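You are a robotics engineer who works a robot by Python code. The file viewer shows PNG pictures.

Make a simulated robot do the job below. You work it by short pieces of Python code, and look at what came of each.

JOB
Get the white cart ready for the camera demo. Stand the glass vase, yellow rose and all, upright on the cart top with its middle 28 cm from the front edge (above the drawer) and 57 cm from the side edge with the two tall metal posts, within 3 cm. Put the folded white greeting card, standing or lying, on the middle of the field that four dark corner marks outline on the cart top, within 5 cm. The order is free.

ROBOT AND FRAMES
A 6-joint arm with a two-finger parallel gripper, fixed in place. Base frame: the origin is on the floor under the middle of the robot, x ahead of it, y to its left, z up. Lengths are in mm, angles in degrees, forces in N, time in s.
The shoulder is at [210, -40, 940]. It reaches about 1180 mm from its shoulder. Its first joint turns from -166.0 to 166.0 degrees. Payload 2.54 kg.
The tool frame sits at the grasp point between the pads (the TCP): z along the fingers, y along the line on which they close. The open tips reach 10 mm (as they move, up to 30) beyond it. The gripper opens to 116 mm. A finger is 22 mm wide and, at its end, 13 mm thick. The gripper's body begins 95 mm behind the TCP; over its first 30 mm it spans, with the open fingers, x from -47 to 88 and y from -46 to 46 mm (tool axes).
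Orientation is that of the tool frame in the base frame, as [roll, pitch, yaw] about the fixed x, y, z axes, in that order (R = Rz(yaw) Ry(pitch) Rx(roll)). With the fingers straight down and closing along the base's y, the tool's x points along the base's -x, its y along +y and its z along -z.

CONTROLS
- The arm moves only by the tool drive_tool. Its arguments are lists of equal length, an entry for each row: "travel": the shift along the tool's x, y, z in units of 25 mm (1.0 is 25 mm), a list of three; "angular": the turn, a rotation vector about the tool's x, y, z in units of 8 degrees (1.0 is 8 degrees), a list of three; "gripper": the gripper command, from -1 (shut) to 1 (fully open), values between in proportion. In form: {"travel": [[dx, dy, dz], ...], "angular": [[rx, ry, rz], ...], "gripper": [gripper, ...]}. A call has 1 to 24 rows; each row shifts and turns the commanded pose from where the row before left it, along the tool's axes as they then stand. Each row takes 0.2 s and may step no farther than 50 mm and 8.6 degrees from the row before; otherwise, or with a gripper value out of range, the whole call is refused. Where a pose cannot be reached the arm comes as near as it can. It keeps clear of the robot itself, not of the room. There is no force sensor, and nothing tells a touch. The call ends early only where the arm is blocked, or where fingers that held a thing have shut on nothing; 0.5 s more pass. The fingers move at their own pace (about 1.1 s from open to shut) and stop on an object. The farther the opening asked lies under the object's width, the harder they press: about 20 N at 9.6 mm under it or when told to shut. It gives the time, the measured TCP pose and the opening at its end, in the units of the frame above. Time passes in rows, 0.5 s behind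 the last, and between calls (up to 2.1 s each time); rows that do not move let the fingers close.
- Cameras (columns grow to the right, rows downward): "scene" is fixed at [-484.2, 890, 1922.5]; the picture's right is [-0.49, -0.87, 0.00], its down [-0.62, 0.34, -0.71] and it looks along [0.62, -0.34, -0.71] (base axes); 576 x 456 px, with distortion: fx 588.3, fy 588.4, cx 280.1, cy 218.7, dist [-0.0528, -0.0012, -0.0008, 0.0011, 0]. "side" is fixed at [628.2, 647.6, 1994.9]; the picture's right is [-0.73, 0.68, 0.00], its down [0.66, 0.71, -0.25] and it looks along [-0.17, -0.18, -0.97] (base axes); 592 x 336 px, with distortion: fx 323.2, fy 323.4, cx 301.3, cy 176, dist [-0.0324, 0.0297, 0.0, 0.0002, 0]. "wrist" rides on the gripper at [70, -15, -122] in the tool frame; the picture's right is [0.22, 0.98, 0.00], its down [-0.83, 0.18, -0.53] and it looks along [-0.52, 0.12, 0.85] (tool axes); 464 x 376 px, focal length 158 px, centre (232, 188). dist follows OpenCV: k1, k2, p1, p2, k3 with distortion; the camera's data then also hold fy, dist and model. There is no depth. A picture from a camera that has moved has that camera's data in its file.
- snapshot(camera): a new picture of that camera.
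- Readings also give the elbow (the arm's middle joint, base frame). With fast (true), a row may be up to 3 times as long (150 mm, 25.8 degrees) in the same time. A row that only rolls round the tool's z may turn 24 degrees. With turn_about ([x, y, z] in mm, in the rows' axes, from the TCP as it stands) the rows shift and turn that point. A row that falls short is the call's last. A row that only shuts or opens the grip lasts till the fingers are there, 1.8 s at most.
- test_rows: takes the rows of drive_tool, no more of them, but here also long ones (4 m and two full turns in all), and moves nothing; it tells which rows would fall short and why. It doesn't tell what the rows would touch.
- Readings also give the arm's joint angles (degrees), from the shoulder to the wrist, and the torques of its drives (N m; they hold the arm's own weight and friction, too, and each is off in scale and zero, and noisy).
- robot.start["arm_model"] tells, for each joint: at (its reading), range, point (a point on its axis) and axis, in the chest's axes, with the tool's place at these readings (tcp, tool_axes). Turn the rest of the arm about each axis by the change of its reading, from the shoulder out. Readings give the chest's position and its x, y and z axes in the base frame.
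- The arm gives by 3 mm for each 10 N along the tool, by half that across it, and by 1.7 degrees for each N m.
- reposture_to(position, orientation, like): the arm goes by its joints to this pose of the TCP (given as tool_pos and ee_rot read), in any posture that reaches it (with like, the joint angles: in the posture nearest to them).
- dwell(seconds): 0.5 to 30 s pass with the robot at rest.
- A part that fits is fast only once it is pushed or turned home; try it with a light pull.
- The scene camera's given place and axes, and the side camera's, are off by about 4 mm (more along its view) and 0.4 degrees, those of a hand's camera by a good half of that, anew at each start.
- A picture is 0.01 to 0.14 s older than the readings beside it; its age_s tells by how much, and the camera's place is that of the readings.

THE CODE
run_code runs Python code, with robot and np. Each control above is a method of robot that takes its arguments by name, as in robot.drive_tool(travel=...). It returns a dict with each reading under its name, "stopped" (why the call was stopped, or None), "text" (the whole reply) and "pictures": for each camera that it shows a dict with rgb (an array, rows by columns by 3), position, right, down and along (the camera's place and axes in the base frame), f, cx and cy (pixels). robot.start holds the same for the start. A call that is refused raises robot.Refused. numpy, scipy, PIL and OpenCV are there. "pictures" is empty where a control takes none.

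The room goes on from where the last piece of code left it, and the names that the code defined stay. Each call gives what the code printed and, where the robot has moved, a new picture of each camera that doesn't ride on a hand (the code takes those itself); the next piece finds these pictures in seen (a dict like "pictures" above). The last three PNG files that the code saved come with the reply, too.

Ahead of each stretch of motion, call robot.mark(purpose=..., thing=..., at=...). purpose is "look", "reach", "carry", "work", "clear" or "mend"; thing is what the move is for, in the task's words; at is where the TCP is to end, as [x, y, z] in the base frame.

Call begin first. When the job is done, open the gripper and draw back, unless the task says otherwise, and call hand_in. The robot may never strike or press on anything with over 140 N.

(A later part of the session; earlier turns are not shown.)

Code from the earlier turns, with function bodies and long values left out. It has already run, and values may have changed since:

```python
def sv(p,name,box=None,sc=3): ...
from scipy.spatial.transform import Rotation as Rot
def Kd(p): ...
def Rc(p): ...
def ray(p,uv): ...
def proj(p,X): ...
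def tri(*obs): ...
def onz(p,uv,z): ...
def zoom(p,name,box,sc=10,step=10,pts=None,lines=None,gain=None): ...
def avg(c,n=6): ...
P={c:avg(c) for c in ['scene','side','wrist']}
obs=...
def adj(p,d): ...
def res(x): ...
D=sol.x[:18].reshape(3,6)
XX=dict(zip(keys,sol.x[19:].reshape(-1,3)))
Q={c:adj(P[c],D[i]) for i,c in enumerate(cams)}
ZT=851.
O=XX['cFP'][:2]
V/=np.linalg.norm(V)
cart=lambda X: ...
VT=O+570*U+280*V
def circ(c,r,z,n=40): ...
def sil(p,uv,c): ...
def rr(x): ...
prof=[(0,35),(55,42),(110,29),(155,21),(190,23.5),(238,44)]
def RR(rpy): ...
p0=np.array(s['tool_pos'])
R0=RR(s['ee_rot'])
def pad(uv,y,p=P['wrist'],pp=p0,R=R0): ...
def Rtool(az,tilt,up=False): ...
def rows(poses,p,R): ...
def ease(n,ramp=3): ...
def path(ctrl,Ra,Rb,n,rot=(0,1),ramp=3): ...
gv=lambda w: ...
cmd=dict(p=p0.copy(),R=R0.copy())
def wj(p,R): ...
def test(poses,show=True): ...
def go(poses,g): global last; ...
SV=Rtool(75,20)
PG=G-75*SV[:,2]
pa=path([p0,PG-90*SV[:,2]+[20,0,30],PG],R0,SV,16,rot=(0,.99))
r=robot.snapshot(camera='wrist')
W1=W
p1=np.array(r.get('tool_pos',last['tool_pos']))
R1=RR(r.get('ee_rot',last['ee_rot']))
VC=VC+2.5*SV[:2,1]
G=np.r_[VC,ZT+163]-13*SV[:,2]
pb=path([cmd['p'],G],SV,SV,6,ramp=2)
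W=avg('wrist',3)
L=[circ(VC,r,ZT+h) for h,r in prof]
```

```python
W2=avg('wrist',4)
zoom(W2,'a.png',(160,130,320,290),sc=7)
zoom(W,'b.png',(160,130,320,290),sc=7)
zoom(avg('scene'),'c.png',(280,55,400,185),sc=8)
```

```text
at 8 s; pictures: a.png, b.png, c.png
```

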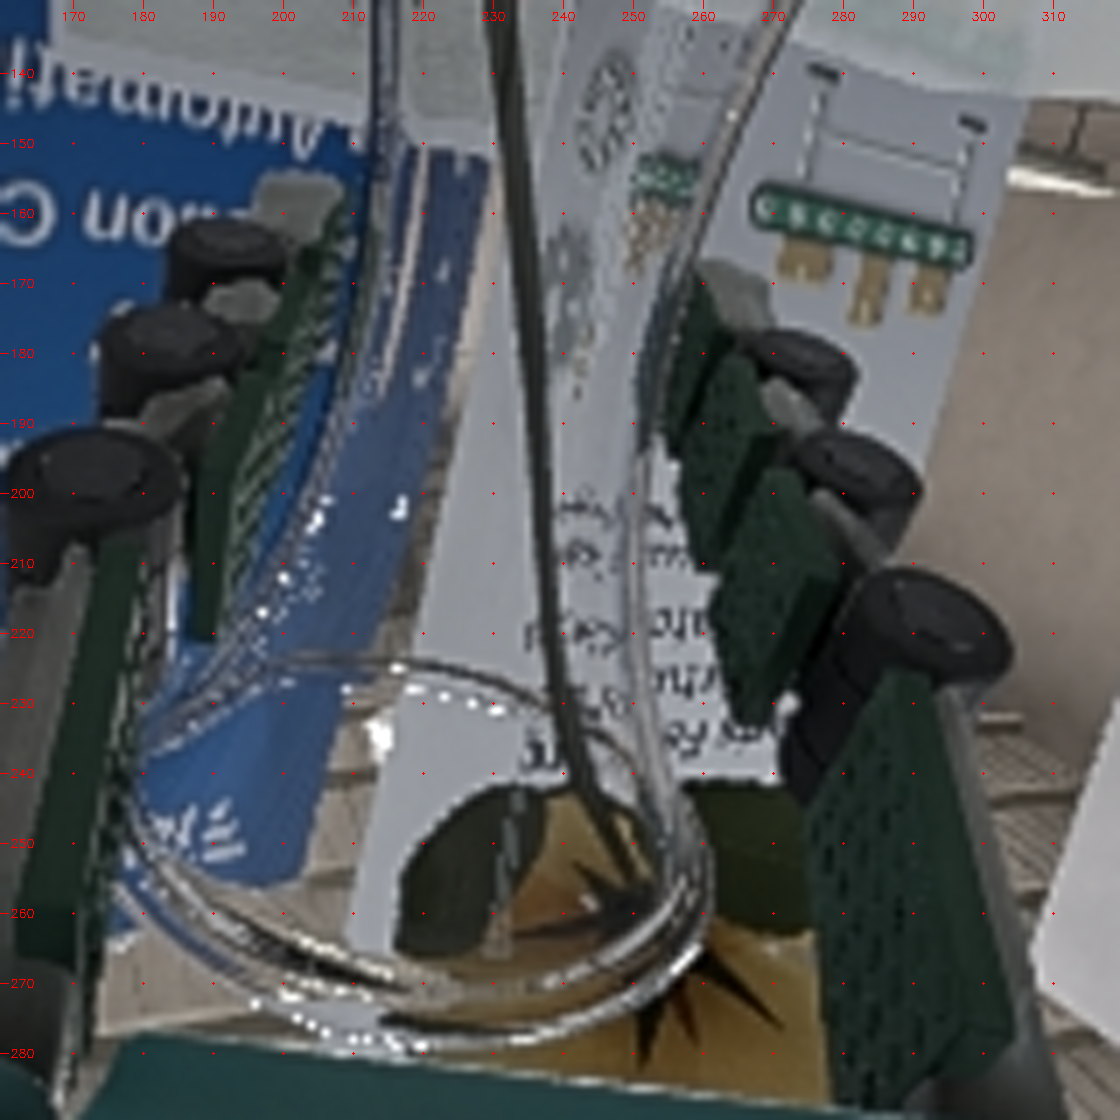

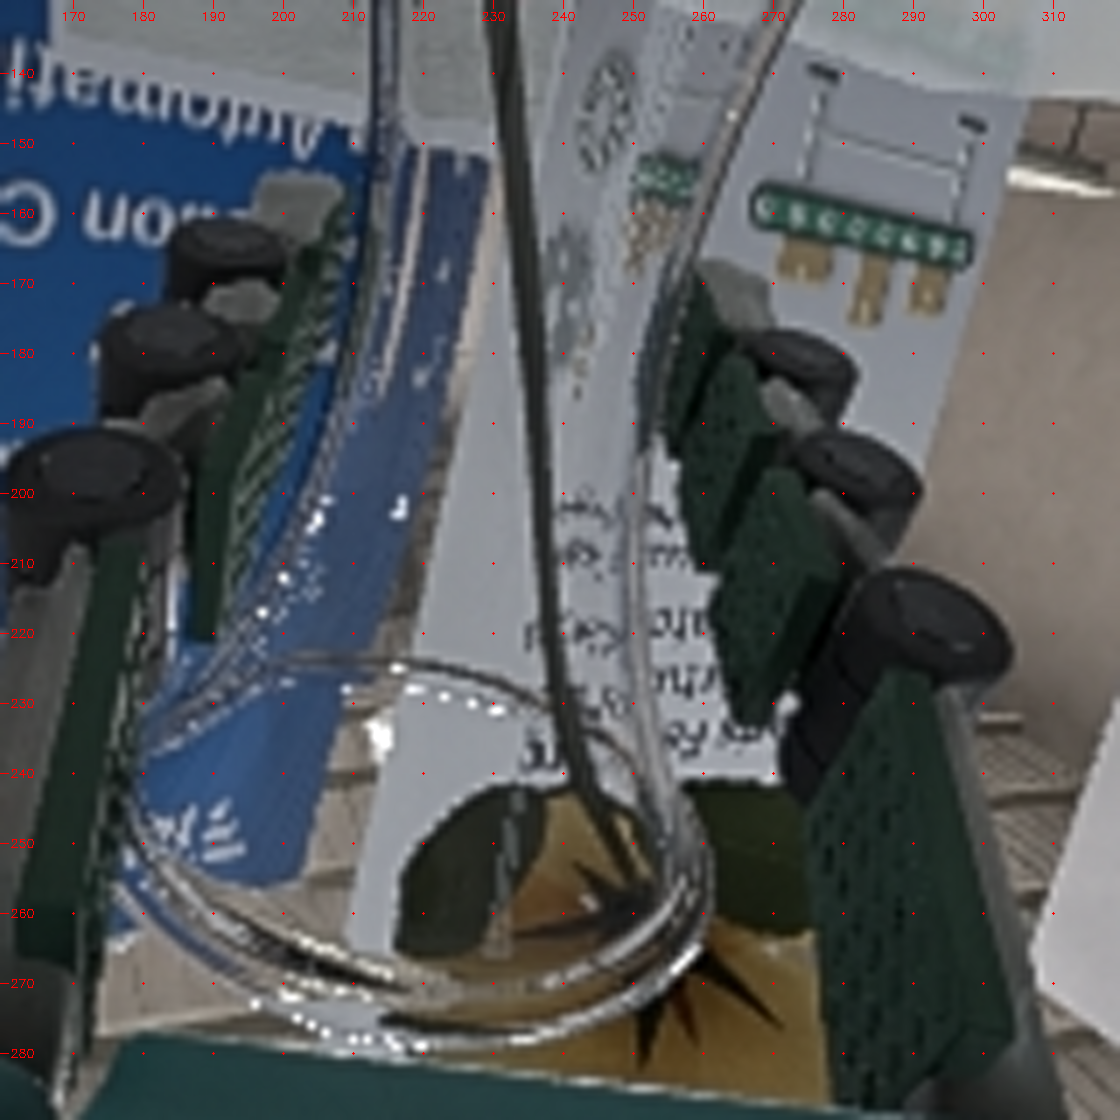

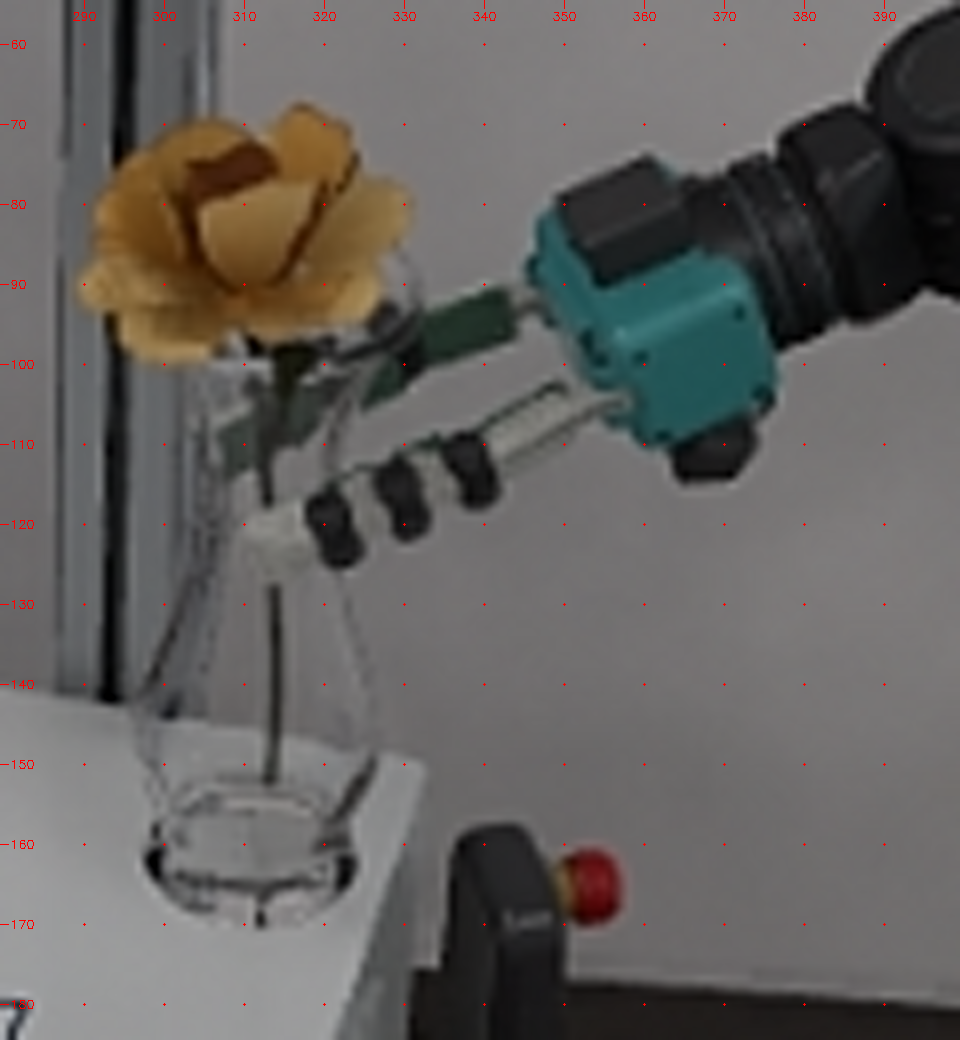

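```python
GT=G+np.r_[VT-VC,0]
def carry(a,b,h,n,Ra,Rb,ramp=5,lead=2):
    # lift first, blend into the traverse, and sink to b at the end
    e=np.r_[np.zeros(lead),ease(n-lead,ramp)]
    up=np.r_[ease(6,2),np.ones(n-6)];dn=np.r_[np.zeros(n-6),ease(6,2)]
    rv=Rot.from_matrix(Ra.T@Rb).as_rotvec()
    return [(np.r_[a[:2]+(b[:2]-a[:2])*e[i],a[2]+h*up[i]+(b[2]-a[2]-h)*dn[i]],Ra@Rot.from_rotvec(rv*e[i]).as_matrix()) for i in range(n)]
pc=carry(G,GT+[0,0,18],42,24,SV,SV)
test(pc)
r=robot.dwell(seconds=0.5);print(r['width'],r['tool_pos'],r['joint torques'])
if 38<r['width']<51:
    robot.mark(purpose='carry',thing='glass vase',at=GT.round(1).tolist())
    go(pc,26)
    W3=avg('wrist',3);L3=[circ(VT,r,ZT+h+18) for h,r in prof]
    zoom(W3,'a.png',(60,0,400,330),sc=3,step=20,lines=L3)
    S3=adj(avg('scene'),D[0]);zoom(S3,'b.png',(70,140,200,300),sc=6,lines=L3)
```

```text
n 24 max 31.0 0.0 every row is in reach
[ 593.9  168.5 1020.8] [  2.4 324.6 164.6  69.5  78.2 -85.6]
[ 593.9  168.5 1029.6] [  2.4 324.6 173.4  69.5  78.2 -85.6]
[ 593.3  170.4 1039.4] [  2.1 323.9 183.2  69.5  77.9 -85.5]
[ 590.   179.3 1049.3] [  0.6 320.5 193.1  69.4  76.4 -85. ]
[ 583.8  196.6 1058.1] [ -2.6 314.5 201.9  69.1  73.5 -83.8]
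[ 574.9  221.2 1060.4] [ -7.2 307.7 204.2  68.5  69.2 -82. ]
[ 564.5  249.9 1060.4] [-12.9 302.5 204.2  67.6  63.9 -79.7]
[ 553.9  279.1 1060.4] [-18.8 300.3 204.2  66.4  58.5 -77.1]
[ 543.4  308.3 1060.4] [-24.7 301.3 204.2  64.7  53.1 -74.2]
[ 532.8  337.5 1060.4] [-30.5 305.5 204.2  62.6  47.9 -70.8]
[ 522.2  366.6 1060.4] [-36.1 312.7 204.2  59.9  43.  -67. ]
[ 511.7  395.8 1060.4] [-41.4 322.8 204.2  56.7  38.5 -62.8]
[ 501.1  425.  1060.4] [-46.3 335.4 204.2  52.8  34.5 -58. ]
[ 490.5  454.2 1060.4] [-50.9 350.3 204.2  48.3  30.9 -52.6]
[ 480.   483.4 1060.4] [-55.1 367.3 204.2  43.1  28.  -46.7]
[ 469.4  512.6 1060.4] [-58.8 386.  204.2  37.4  25.5 -40.3]
[ 458.9  541.8 1060.4] [-62.2 406.2 204.2  31.3  23.6 -33.5]
[ 448.3  571.  1060.4] [-65.3 427.8 204.2  24.8  22.1 -26.5]
[ 437.7  600.2 1059.1] [-68.1 450.4 202.9  18.3  21.1 -19.5]
[ 427.4  628.9 1054.1] [-70.5 473.6 197.9  12.1  20.5 -12.8]
[ 418.5  653.4 1048.4] [-72.5 494.  192.2   6.9  20.2  -7.4]
[ 412.2  670.8 1042.8] [-73.7 508.8 186.6   3.5  20.   -3.7]
[ 409.   679.7 1037.8] [-74.3 516.5 181.6   1.8  20.   -1.9]
[ 408.3  681.5 1036.4] [-74.5 518.1 180.2   1.5  20.   -1.6]
48.9 [591.7, 169.8, 1019.1] [-1.14, -7.52, 0.36, -12.83, 1.58, -0.27, -0.1]
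clock: 13.9
tool_pos: [407.8, 682.4, 1037.7]
ee_rot: [179.6, 69.7, -105.2]
width: 48.4
joint angles: [-74.6, 14.3, 0.0, 128.8, 1.7, 20.2, -1.7]
joint torques: [-1.08, -21.26, 0.57, -16.2, 0.08, -2.51, -0.19]
elbow: [238.0, 66.9, 1367.8]
joints allow a turn about the tool's z of: [170.0, -170.0]
chest position: [210.1, 1.0, 939.2]
chest axes: [[1.0, 0.0, -0.0006], [0.0, 1.0, -0.0013], [0.0006, 0.0013, 1.0]]
stopped None err [-0.5  0.9  1.3] [-0.3  0.2  0.2]
at 14 s; pictures: scene, side, a.png, b.png
```

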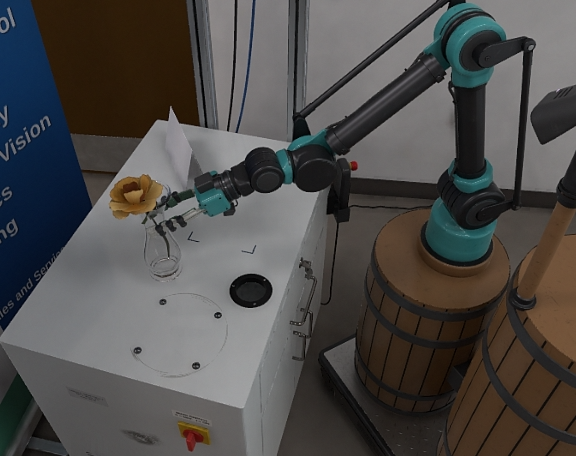

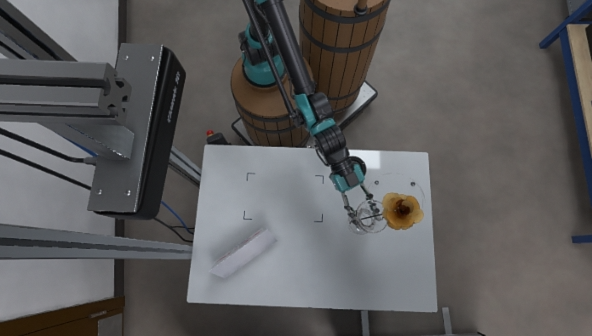

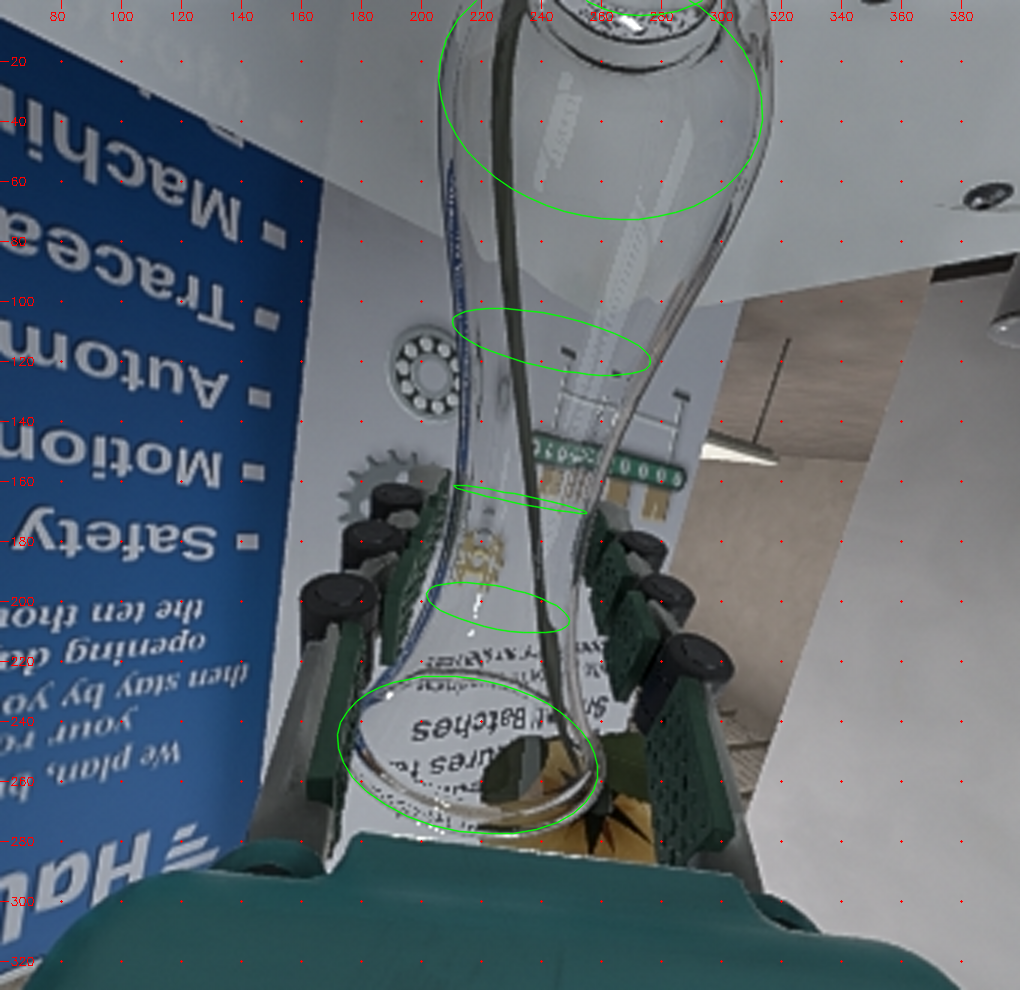

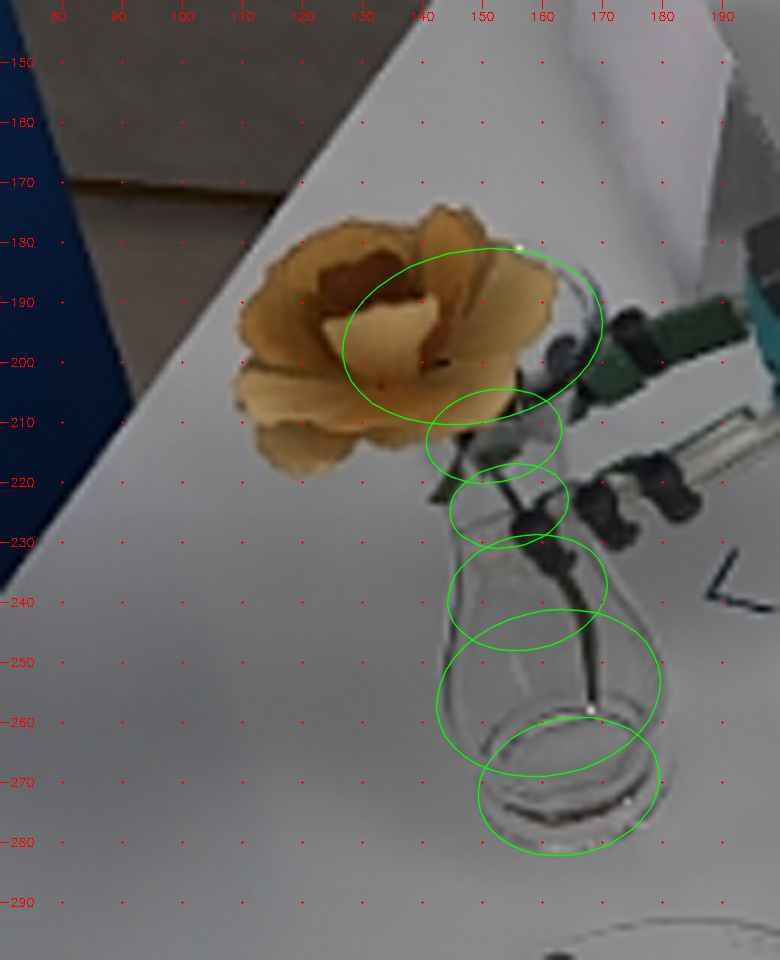

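```python
e=GT+[0,0,-0.3]
go(path([cmd['p'],e],SV,SV,5,ramp=2),26)
W4=avg('wrist',2)
back=e-95*SV[:,2]
robot.mark(purpose='clear',thing='glass vase',at=back.round(1).tolist())
pd=[(e,SV)]*5+path([e,back],SV,SV,6,ramp=2)
go(pd,[48,58,70,80,80]+[80]*6)
W5=avg('wrist',3);L3=[circ(VT,r,ZT+h) for h,r in prof]
zoom(W5,'a.png',(60,0,400,330),sc=3,step=20,lines=L3)
S3=adj(avg('scene'),D[0]);zoom(S3,'b.png',(70,140,200,300),sc=6,lines=L3)
```

```text
clock: 15.4
tool_pos: [405.5, 682.2, 1018.7]
ee_rot: [179.5, 69.7, -105.3]
width: 48.4
joint angles: [-74.5, 16.0, 0.0, 131.7, 1.8, 20.1, -1.8]
joint torques: [-1.04, -21.61, 0.54, -16.14, 0.09, -2.37, -0.22]
elbow: [245.3, 78.5, 1368.1]
joints allow a turn about the tool's z of: [170.0, -170.0]
chest position: [210.1, 1.1, 939.2]
chest axes: [[1.0, 0.0, -0.0006], [0.0, 1.0, -0.0013], [0.0006, 0.0013, 1.0]]
stopped None err [-2.8  0.7  0.6] [-0.2  0.2  0.2]
clock: 19.0
tool_pos: [384.4, 596.1, 1050.5]
ee_rot: [179.6, 69.7, -105.2]
width: 80.0
joint angles: [-74.5, 2.7, 0.0, 128.8, 2.0, 20.1, -2.0]
joint torques: [-1.74, -14.68, 0.63, -14.8, 0.0, -1.55, -0.15]
elbow: [214.5, -20.1, 1384.1]
joints allow a turn about the tool's z of: [170.0, -170.0]
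chest position: [210.0, 0.5, 939.2]
chest axes: [[1.0, 0.0, -0.0005], [0.0, 1.0, -0.0008], [0.0005, 0.0008, 1.0]]
stopped None err [-0.8  0.8 -0.1] [-0.3  0.2  0.2]
at 19 s; pictures: scene, side, a.png, b.png
```

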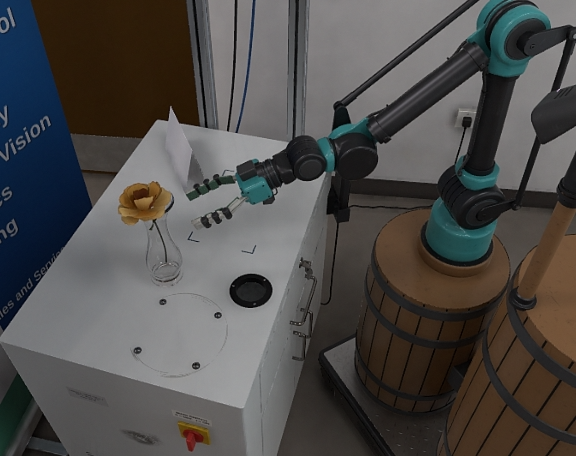

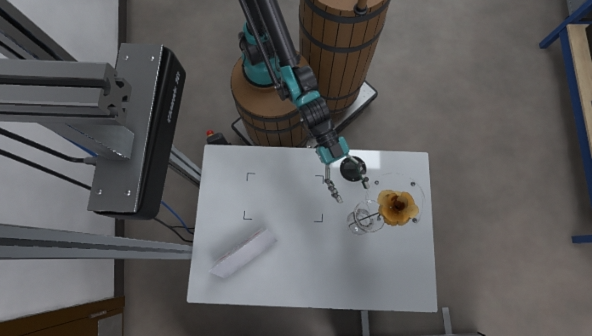

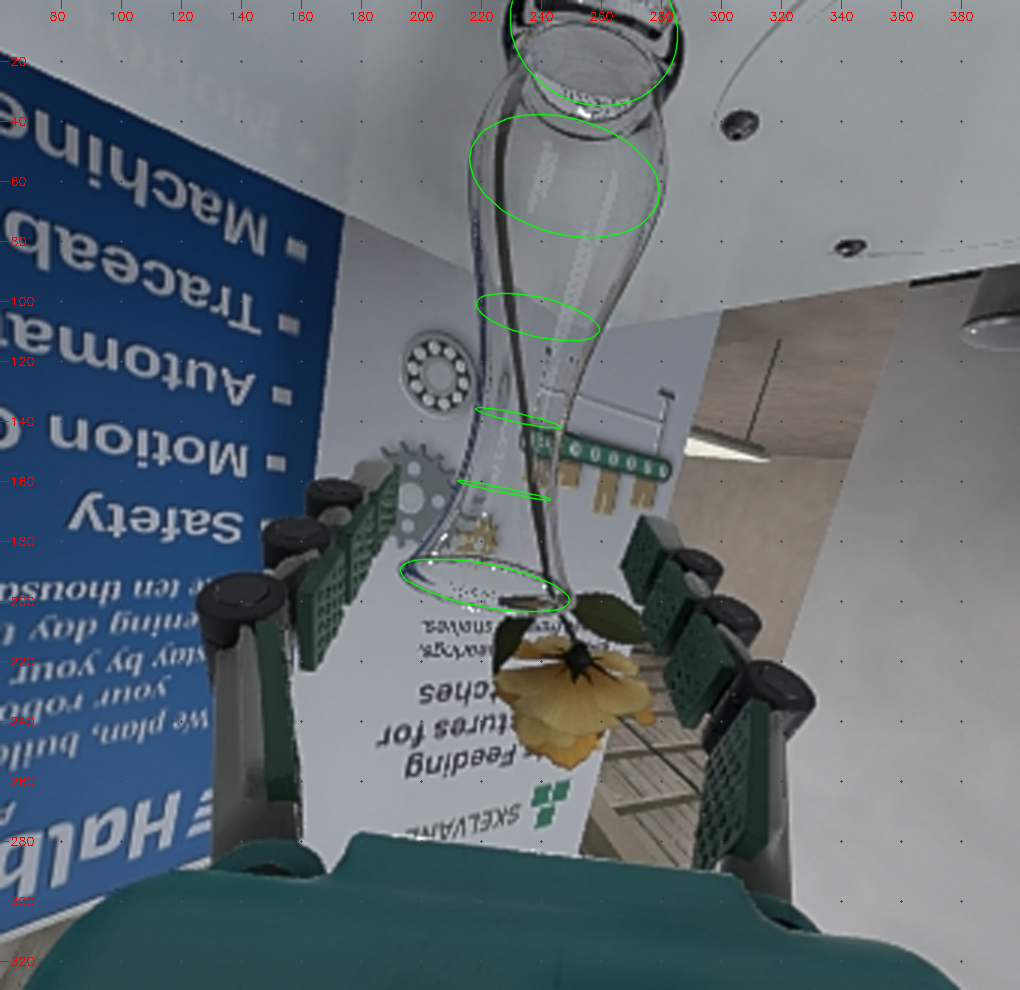

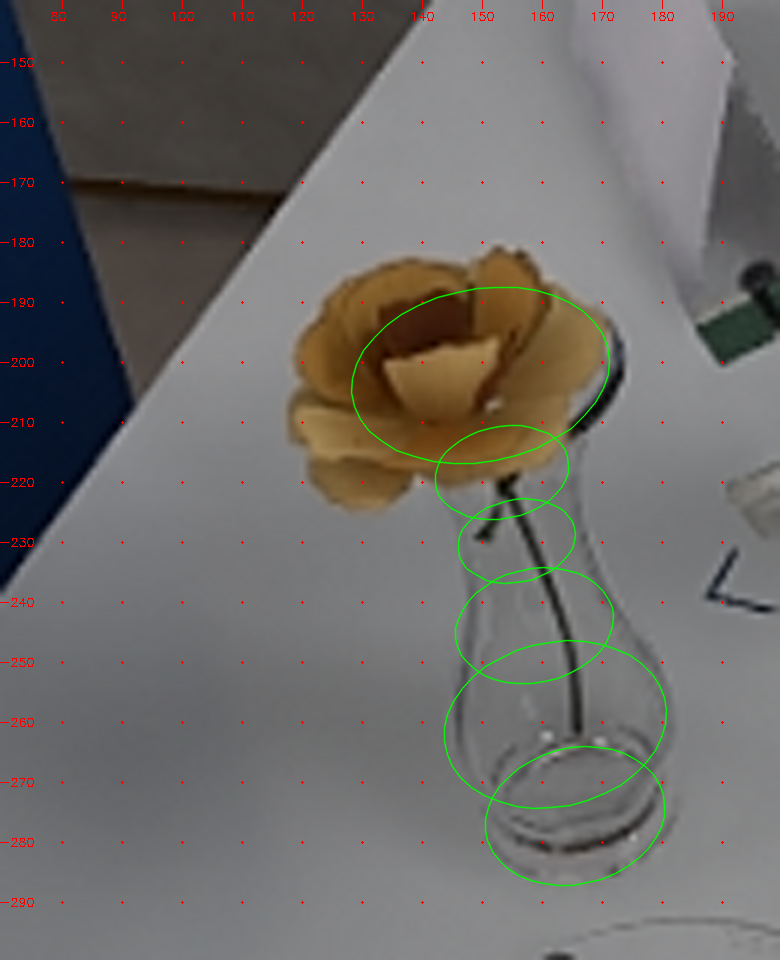

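```python
k1,k2=XX['k1'],XX['k2'];CC=(k1+k2)/2;caz=np.degrees(np.arctan2(*(k1-k2)[1::-1]));print(CC,caz)
SC=Rtool(caz,90);PC=np.r_[CC[:2],CC[2]+58]
pe=path([cmd['p'],[500,520,1085],np.r_[CC[:2]+[-25,0],1125],PC],SV,SC,18,rot=(0,.95))
test(pe)
hand=np.array([[x,y,z] for x in(-12,12) for y in(-66,-40,40,66) for z in(22,-20,-60)]+[[x,y,z] for x in(-50,90) for y in(-48,48) for z in(-95,-160)])
print([round(float(np.min(np.linalg.norm((p+hand@R.T)[:,:2]-VT,axis=1)))) for p,R in pe])
print([round(float(np.min((p+hand@R.T)[:,2]))) for p,R in pe])
```

```text
[755.3 496.1 988.2] -6.978243492614559
n 18 max 26.5 7.12 every row is in reach
[ 388.   593.5 1051.5] [-74.2 428.6 197.4   0.9  20.5  -0.5]
[ 401.1  585.6 1055.2] [-73.3 428.5 210.6  -2.1  22.9   4.9]
[ 422.8  574.2 1061. ] [-71.8 431.6 231.6  -5.1  27.   11.6]
[ 446.4  563.6 1066.7] [-69.9 438.9 253.5  -6.6  31.4  16.8]
[ 470.5  554.1 1072. ] [-67.9 450.2 274.8  -7.1  36.   21. ]
[ 495.1  545.7 1076.9] [-65.8 465.1 295.2  -7.   40.6  24.5]
[ 520.1  538.  1081.2] [-63.5 483.5 314.4  -6.7  45.4  27.6]
[ 545.4  531.  1085. ] [-61.3 505.  332.1  -6.1  50.2  30.4]
[ 570.9  524.7 1088.1] [-59.  529.7 348.1  -5.4  55.1  33. ]
[ 596.7  519.  1090.4] [-56.8 557.  361.9  -4.7  60.   35.6]
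[ 622.6  513.8 1091.7] [-54.6 587.  373.2  -4.   65.   38.2]
[ 648.6  509.1 1091.7] [-52.4 619.2 381.6  -3.2  70.1  40.8]
[ 674.7  504.9 1089.9] [-50.4 653.4 386.5  -2.5  75.2  43.5]
[ 700.6  501.3 1085.6] [-48.4 689.1 386.9  -1.7  80.3  46.2]
[ 725.5  498.4 1077.1] [-46.5 725.6 381.3  -0.8  85.4  49.1]
[ 745.8  496.5 1062.7] [-45.  758.2 367.7  -0.   90.   52. ]
[ 754.2  496.1 1049.5] [-44.6 763.9 354.5  -0.   90.   51.6]
[ 755.3  496.1 1046.2] [-44.5 764.7 351.2  -0.   90.   51.5]
[85, 82, 80, 77, 84, 100, 120, 141, 165, 190, 205, 212, 225, 241, 263, 286, 294, 295]
[1000, 1007, 1020, 1033, 1038, 1041, 1043, 1046, 1048, 1051, 1054, 1056, 1057, 1056, 1051, 1041, 1027, 1024]
at 19 s; pictures: scene, side
```

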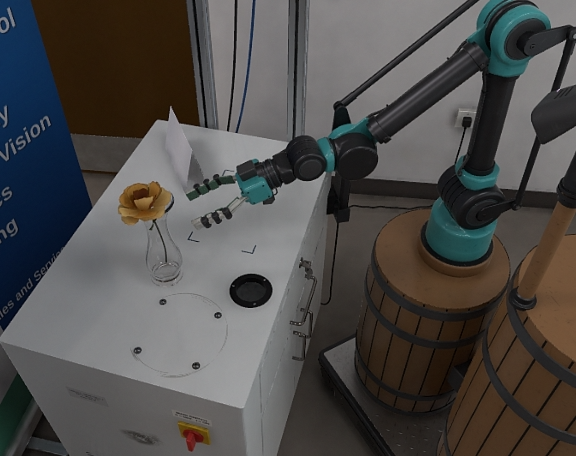

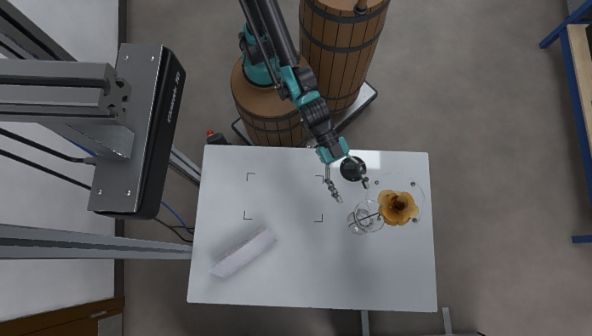

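```python
def onv(p,uv,v0,ax=V):
    o,d=ray(p,uv);t=(v0-(o[:2]-O)@ax)/(d[:2]@ax);X=o+t*d;return np.r_[cart(X),X[2]]
print('posts',[cart(onz(Q['side'],uv,ZT)) for uv in [(201,169),(199,187),(192.5,246),(191,258)]])
for v0 in(245,260,280):
    print(v0,'beam',onv(Q['side'],(115,93),v0),'plate',onv(Q['side'],(148,123),v0),'cam low edge',onv(Q['side'],(172,140),v0))
Sd=adj(avg('side'),D[1])
zoom(S3,'a.png',(270,70,420,200),sc=6);zoom(Sd,'b.png',(250,50,380,180),sc=6)
# the rod's end lies in the arm's plane
b=np.radians(74.5);n=np.array([-np.sin(b),np.cos(b),0]);o,d=ray(S3,(339,102));X=o+d*((np.array([210,-40,940])-o)@n)/(d@n)
print(X,cmd['p']-245*SV[:,2])
```

```text
posts [array([-0.9, 96.8]), array([ -0.5, 164.7]), array([  0.5, 374.8]), array([ -0. , 415.4])]
245 beam [ 184.5  245.  1696.8] plate [ 183.4  245.  1620.6] cam low edge [ 190.5  245.  1560.9]
260 beam [ 203.4  260.  1725.1] plate [ 202.4  260.  1656.2] cam low edge [ 208.8  260.  1602.2]
280 beam [ 228.5  280.  1763. ] plate [ 227.7  280.  1703.7] cam low edge [ 233.2  280.  1657.3]
[ 307.6  311.8 1268.3] [ 325.6  372.9 1134.4]
at 19 s; pictures: a.png, b.png
```

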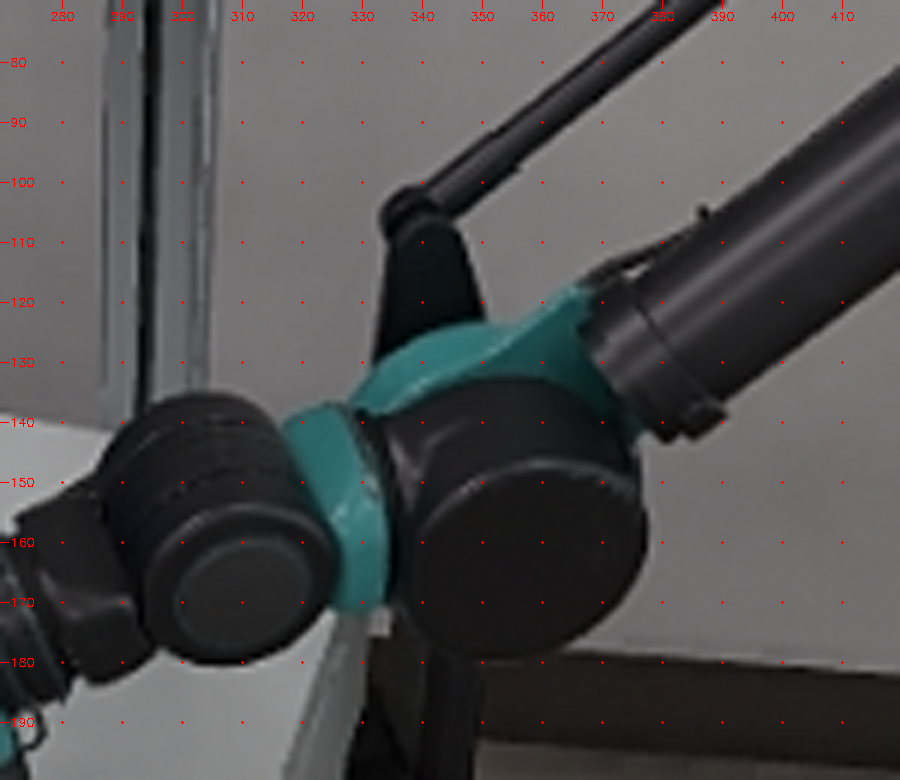

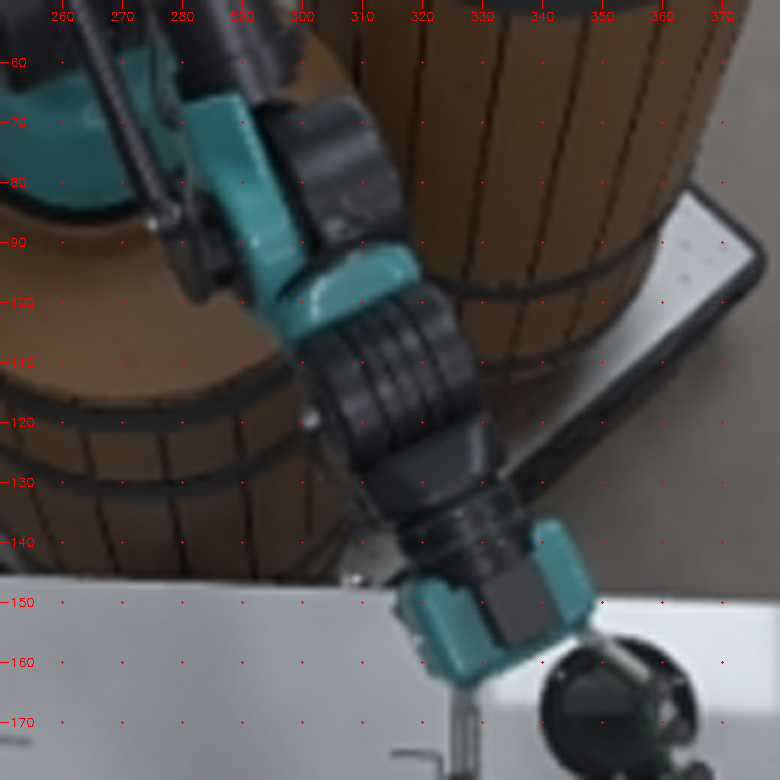

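```python
PC=np.r_[CC[:2],CC[2]+52]
pe=path([cmd['p'],[500,520,1070],np.r_[CC[:2]+[-25,0],1100],PC],SV,SC,17,rot=(0,.96))
test(pe,False)
robot.mark(purpose='reach',thing='folded white greeting card',at=np.r_[CC[:2],CC[2]+3].round(1).tolist())
go(pe,np.r_[np.full(7,80),np.linspace(76,46,8),46,46])
W6=avg('wrist',4)
nn=SC[:,1];dz=np.array([0,0,ZT-CC[2]])
def cardlines(c,R,hw=34.5,hl=108.5,h=137):
    a=c+hl*R[:,0];b=c-hl*R[:,0];return [np.array([a,b,b+s*hw*R[:,1]+h*R[:,2],a+s*hw*R[:,1]+h*R[:,2],a]) for s in(1,-1)]
zoom(W6,'a.png',(60,0,400,330),sc=4,step=20,lines=cardlines(CC,SC))
zoom(W6,'b.png',(60,0,400,330),sc=4,step=20)
```

```text
n 17 max 27.750000000000004 7.52 every row is in reach
clock: 23.4
tool_pos: [753.7, 497.6, 1040.9]
ee_rot: [-179.8, 0.1, 173.1]
width: 46.4
joint angles: [-44.7, 37.0, 0.0, 91.2, 0.0, 90.0, 51.6]
joint torques: [-1.44, -32.47, 0.44, -16.83, 0.01, 0.25, -0.15]
elbow: [398.9, 147.1, 1296.4]
joints allow a turn about the tool's z of: [120.0, -220.0]
chest position: [210.4, 1.0, 939.1]
chest axes: [[1.0, 0.0, -0.0009], [0.0, 1.0, -0.0013], [0.0009, 0.0013, 1.0]]
stopped None err [-1.6  1.5  0.7] [-0.2 -0.1  0.1]
at 23 s; pictures: scene, side, a.png, b.png
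```

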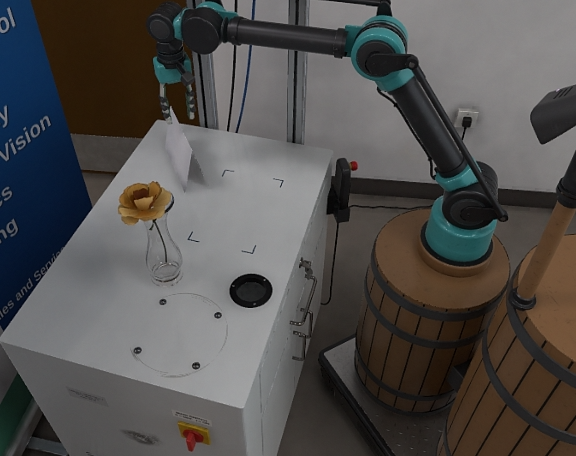

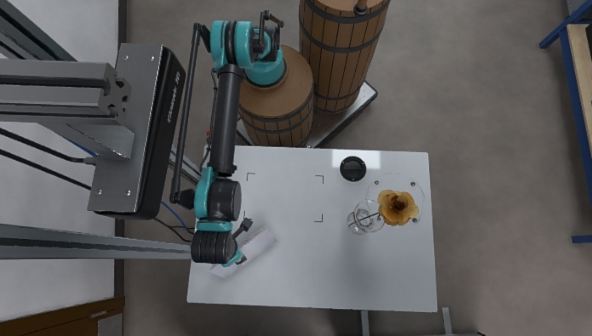

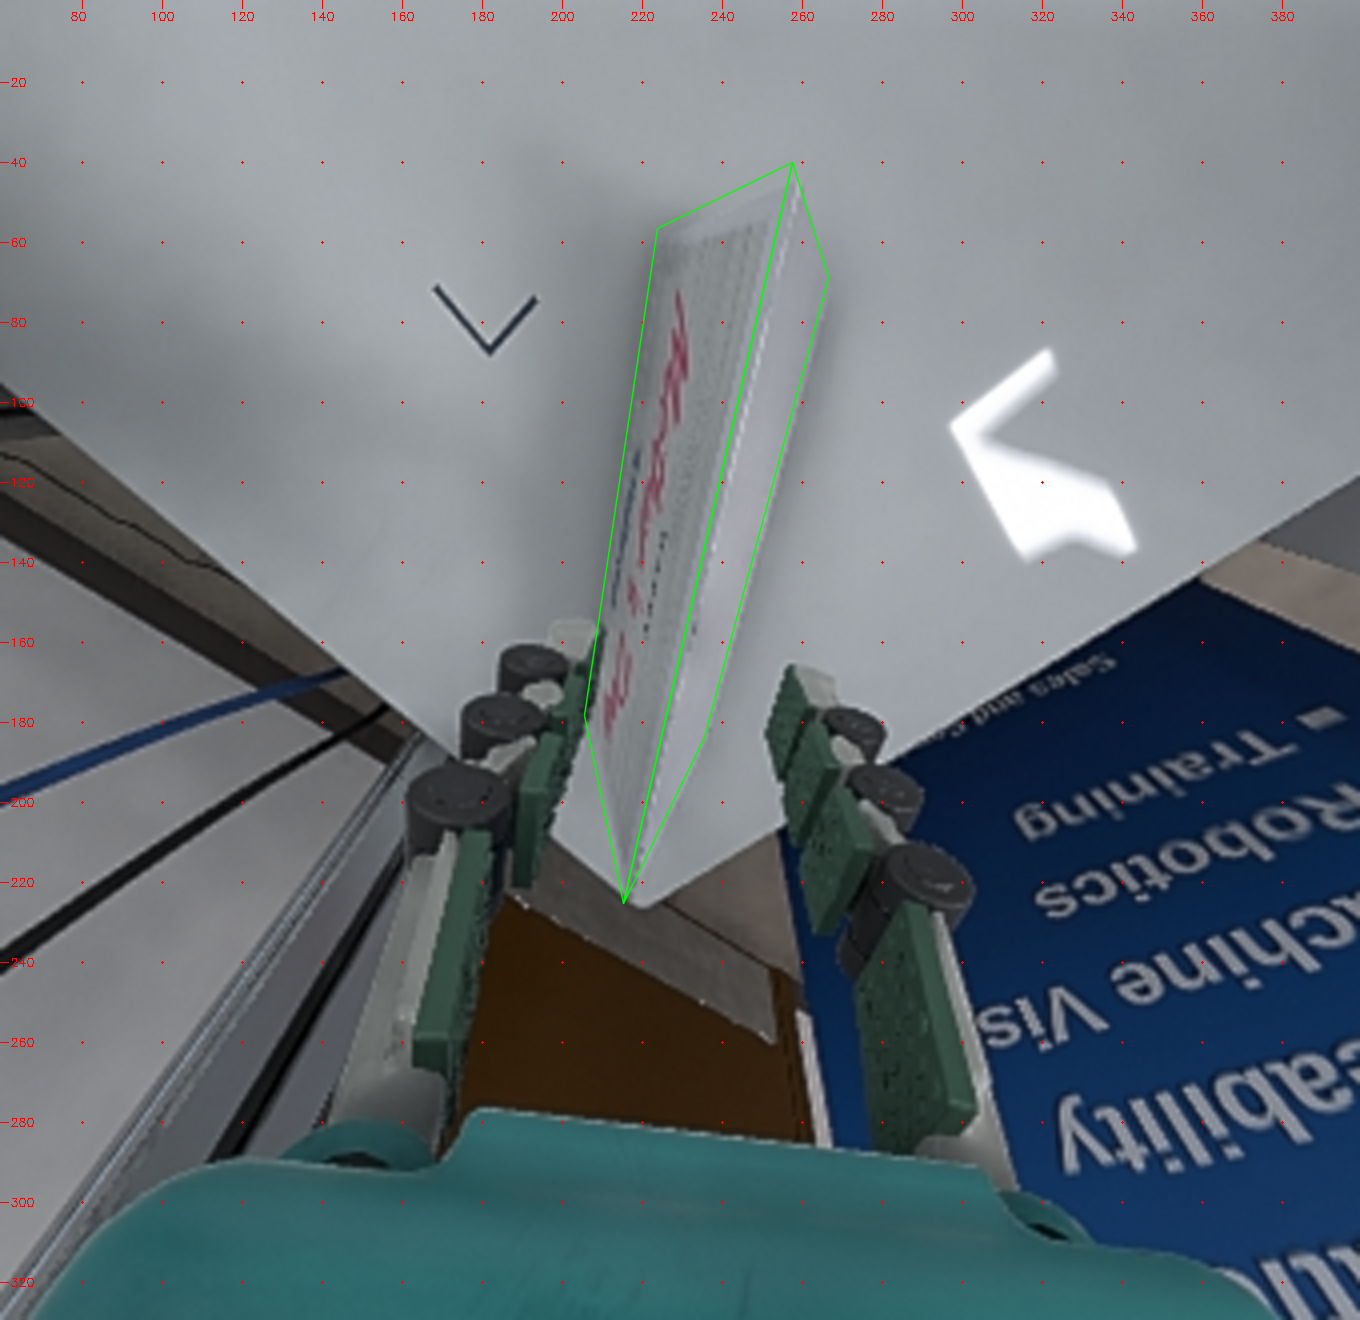

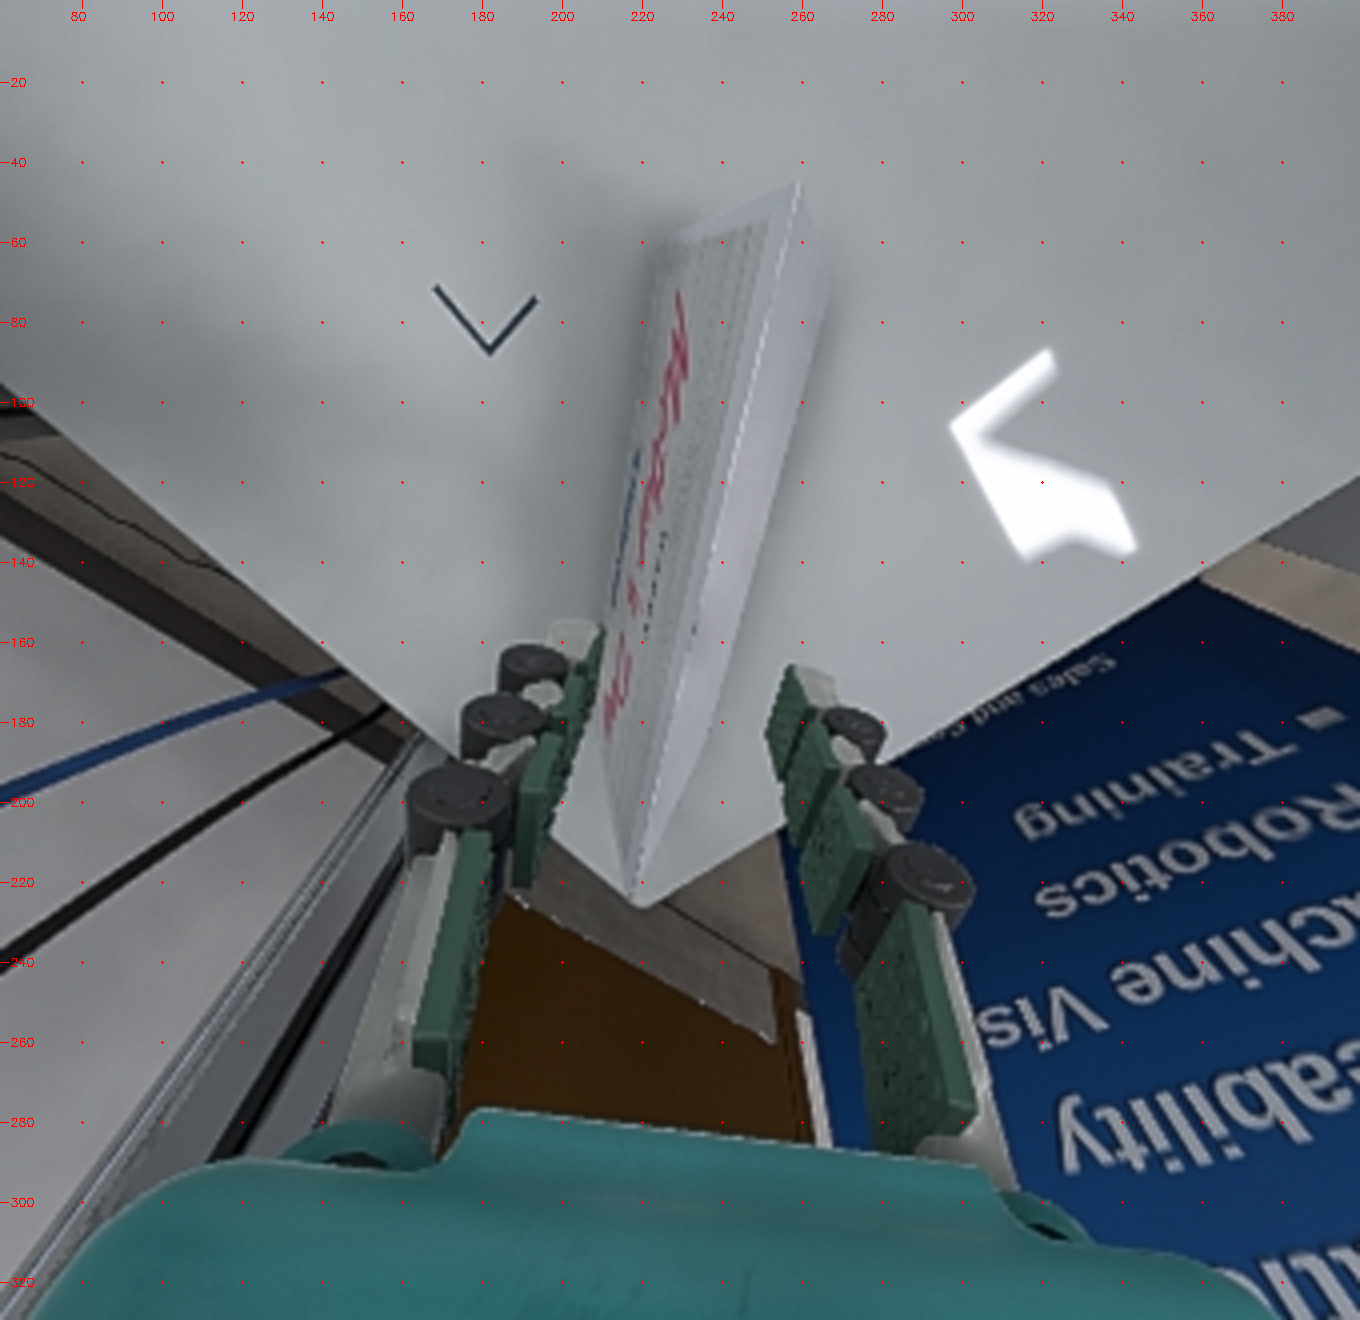

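```python
a=tri((Q['scene'],obs['k1']['scene']),(W6,(217.5,224.5)),(W1,(175.8,133.7)));b=tri((Q['scene'],obs['k2']['scene']),(W6,(259,45)));print(a,b)
ZR=987.
ka,kb=onz(W6,(217.5,224.5),ZR),onz(W6,(259,45),ZR);print(ka,kb)
CC2=(ka+kb)/2;caz2=np.degrees(np.arctan2(*(ka-kb)[1::-1]));print(CC2,caz2)
GC=np.r_[CC2[:2]+[0.5,-0.7],ZR+2]
assert np.linalg.norm(GC[:2]-CC[:2])<7 and abs(caz2-caz)<2
pf=path([cmd['p'],GC+[0,0,25],GC],SC,SC,5,ramp=2)
go(pf+[(GC,SC)]*6,[46,46,46,42,36,28,21,16,11,6,6])
W7=avg('wrist',3)
zoom(W7,'a.png',(60,0,400,330),sc=4,step=20,lines=cardlines(CC2,SC))
S7=adj(avg('scene'),D[0]);zoom(S7,'b.png',(140,85,245,205),sc=8,gain=(20,200))
```

```text
(array([862.2, 484.6, 986.6]), [1.5, 1.4, 0.7]) (array([650. , 509.6, 988.1]), [1.4, 1.4])
[862. 486. 987.] [650.3 511.  987. ]
[756.1 498.5 987. ] -6.732702490504783
clock: 26.6
tool_pos: [754.1, 498.5, 990.7]
ee_rot: [-179.8, 0.0, 173.1]
width: 8.8
joint angles: [-44.7, 38.0, 0.0, 97.9, 0.0, 90.0, 51.6]
joint torques: [-1.2, -31.9, 0.56, -15.48, 0.08, 0.16, -0.15]
elbow: [403.8, 152.3, 1293.3]
joints allow a turn about the tool's z of: [120.0, -220.0]
chest position: [210.3, 0.9, 939.1]
chest axes: [[1.0, 0.0, -0.0008], [0.0, 1.0, -0.0012], [0.0008, 0.0012, 1.0]]
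stopped None err [-2.5  0.7  1.7] [-0.2  0.   0.1]
at 27 s; pictures: scene, side, a.png, b.png
```

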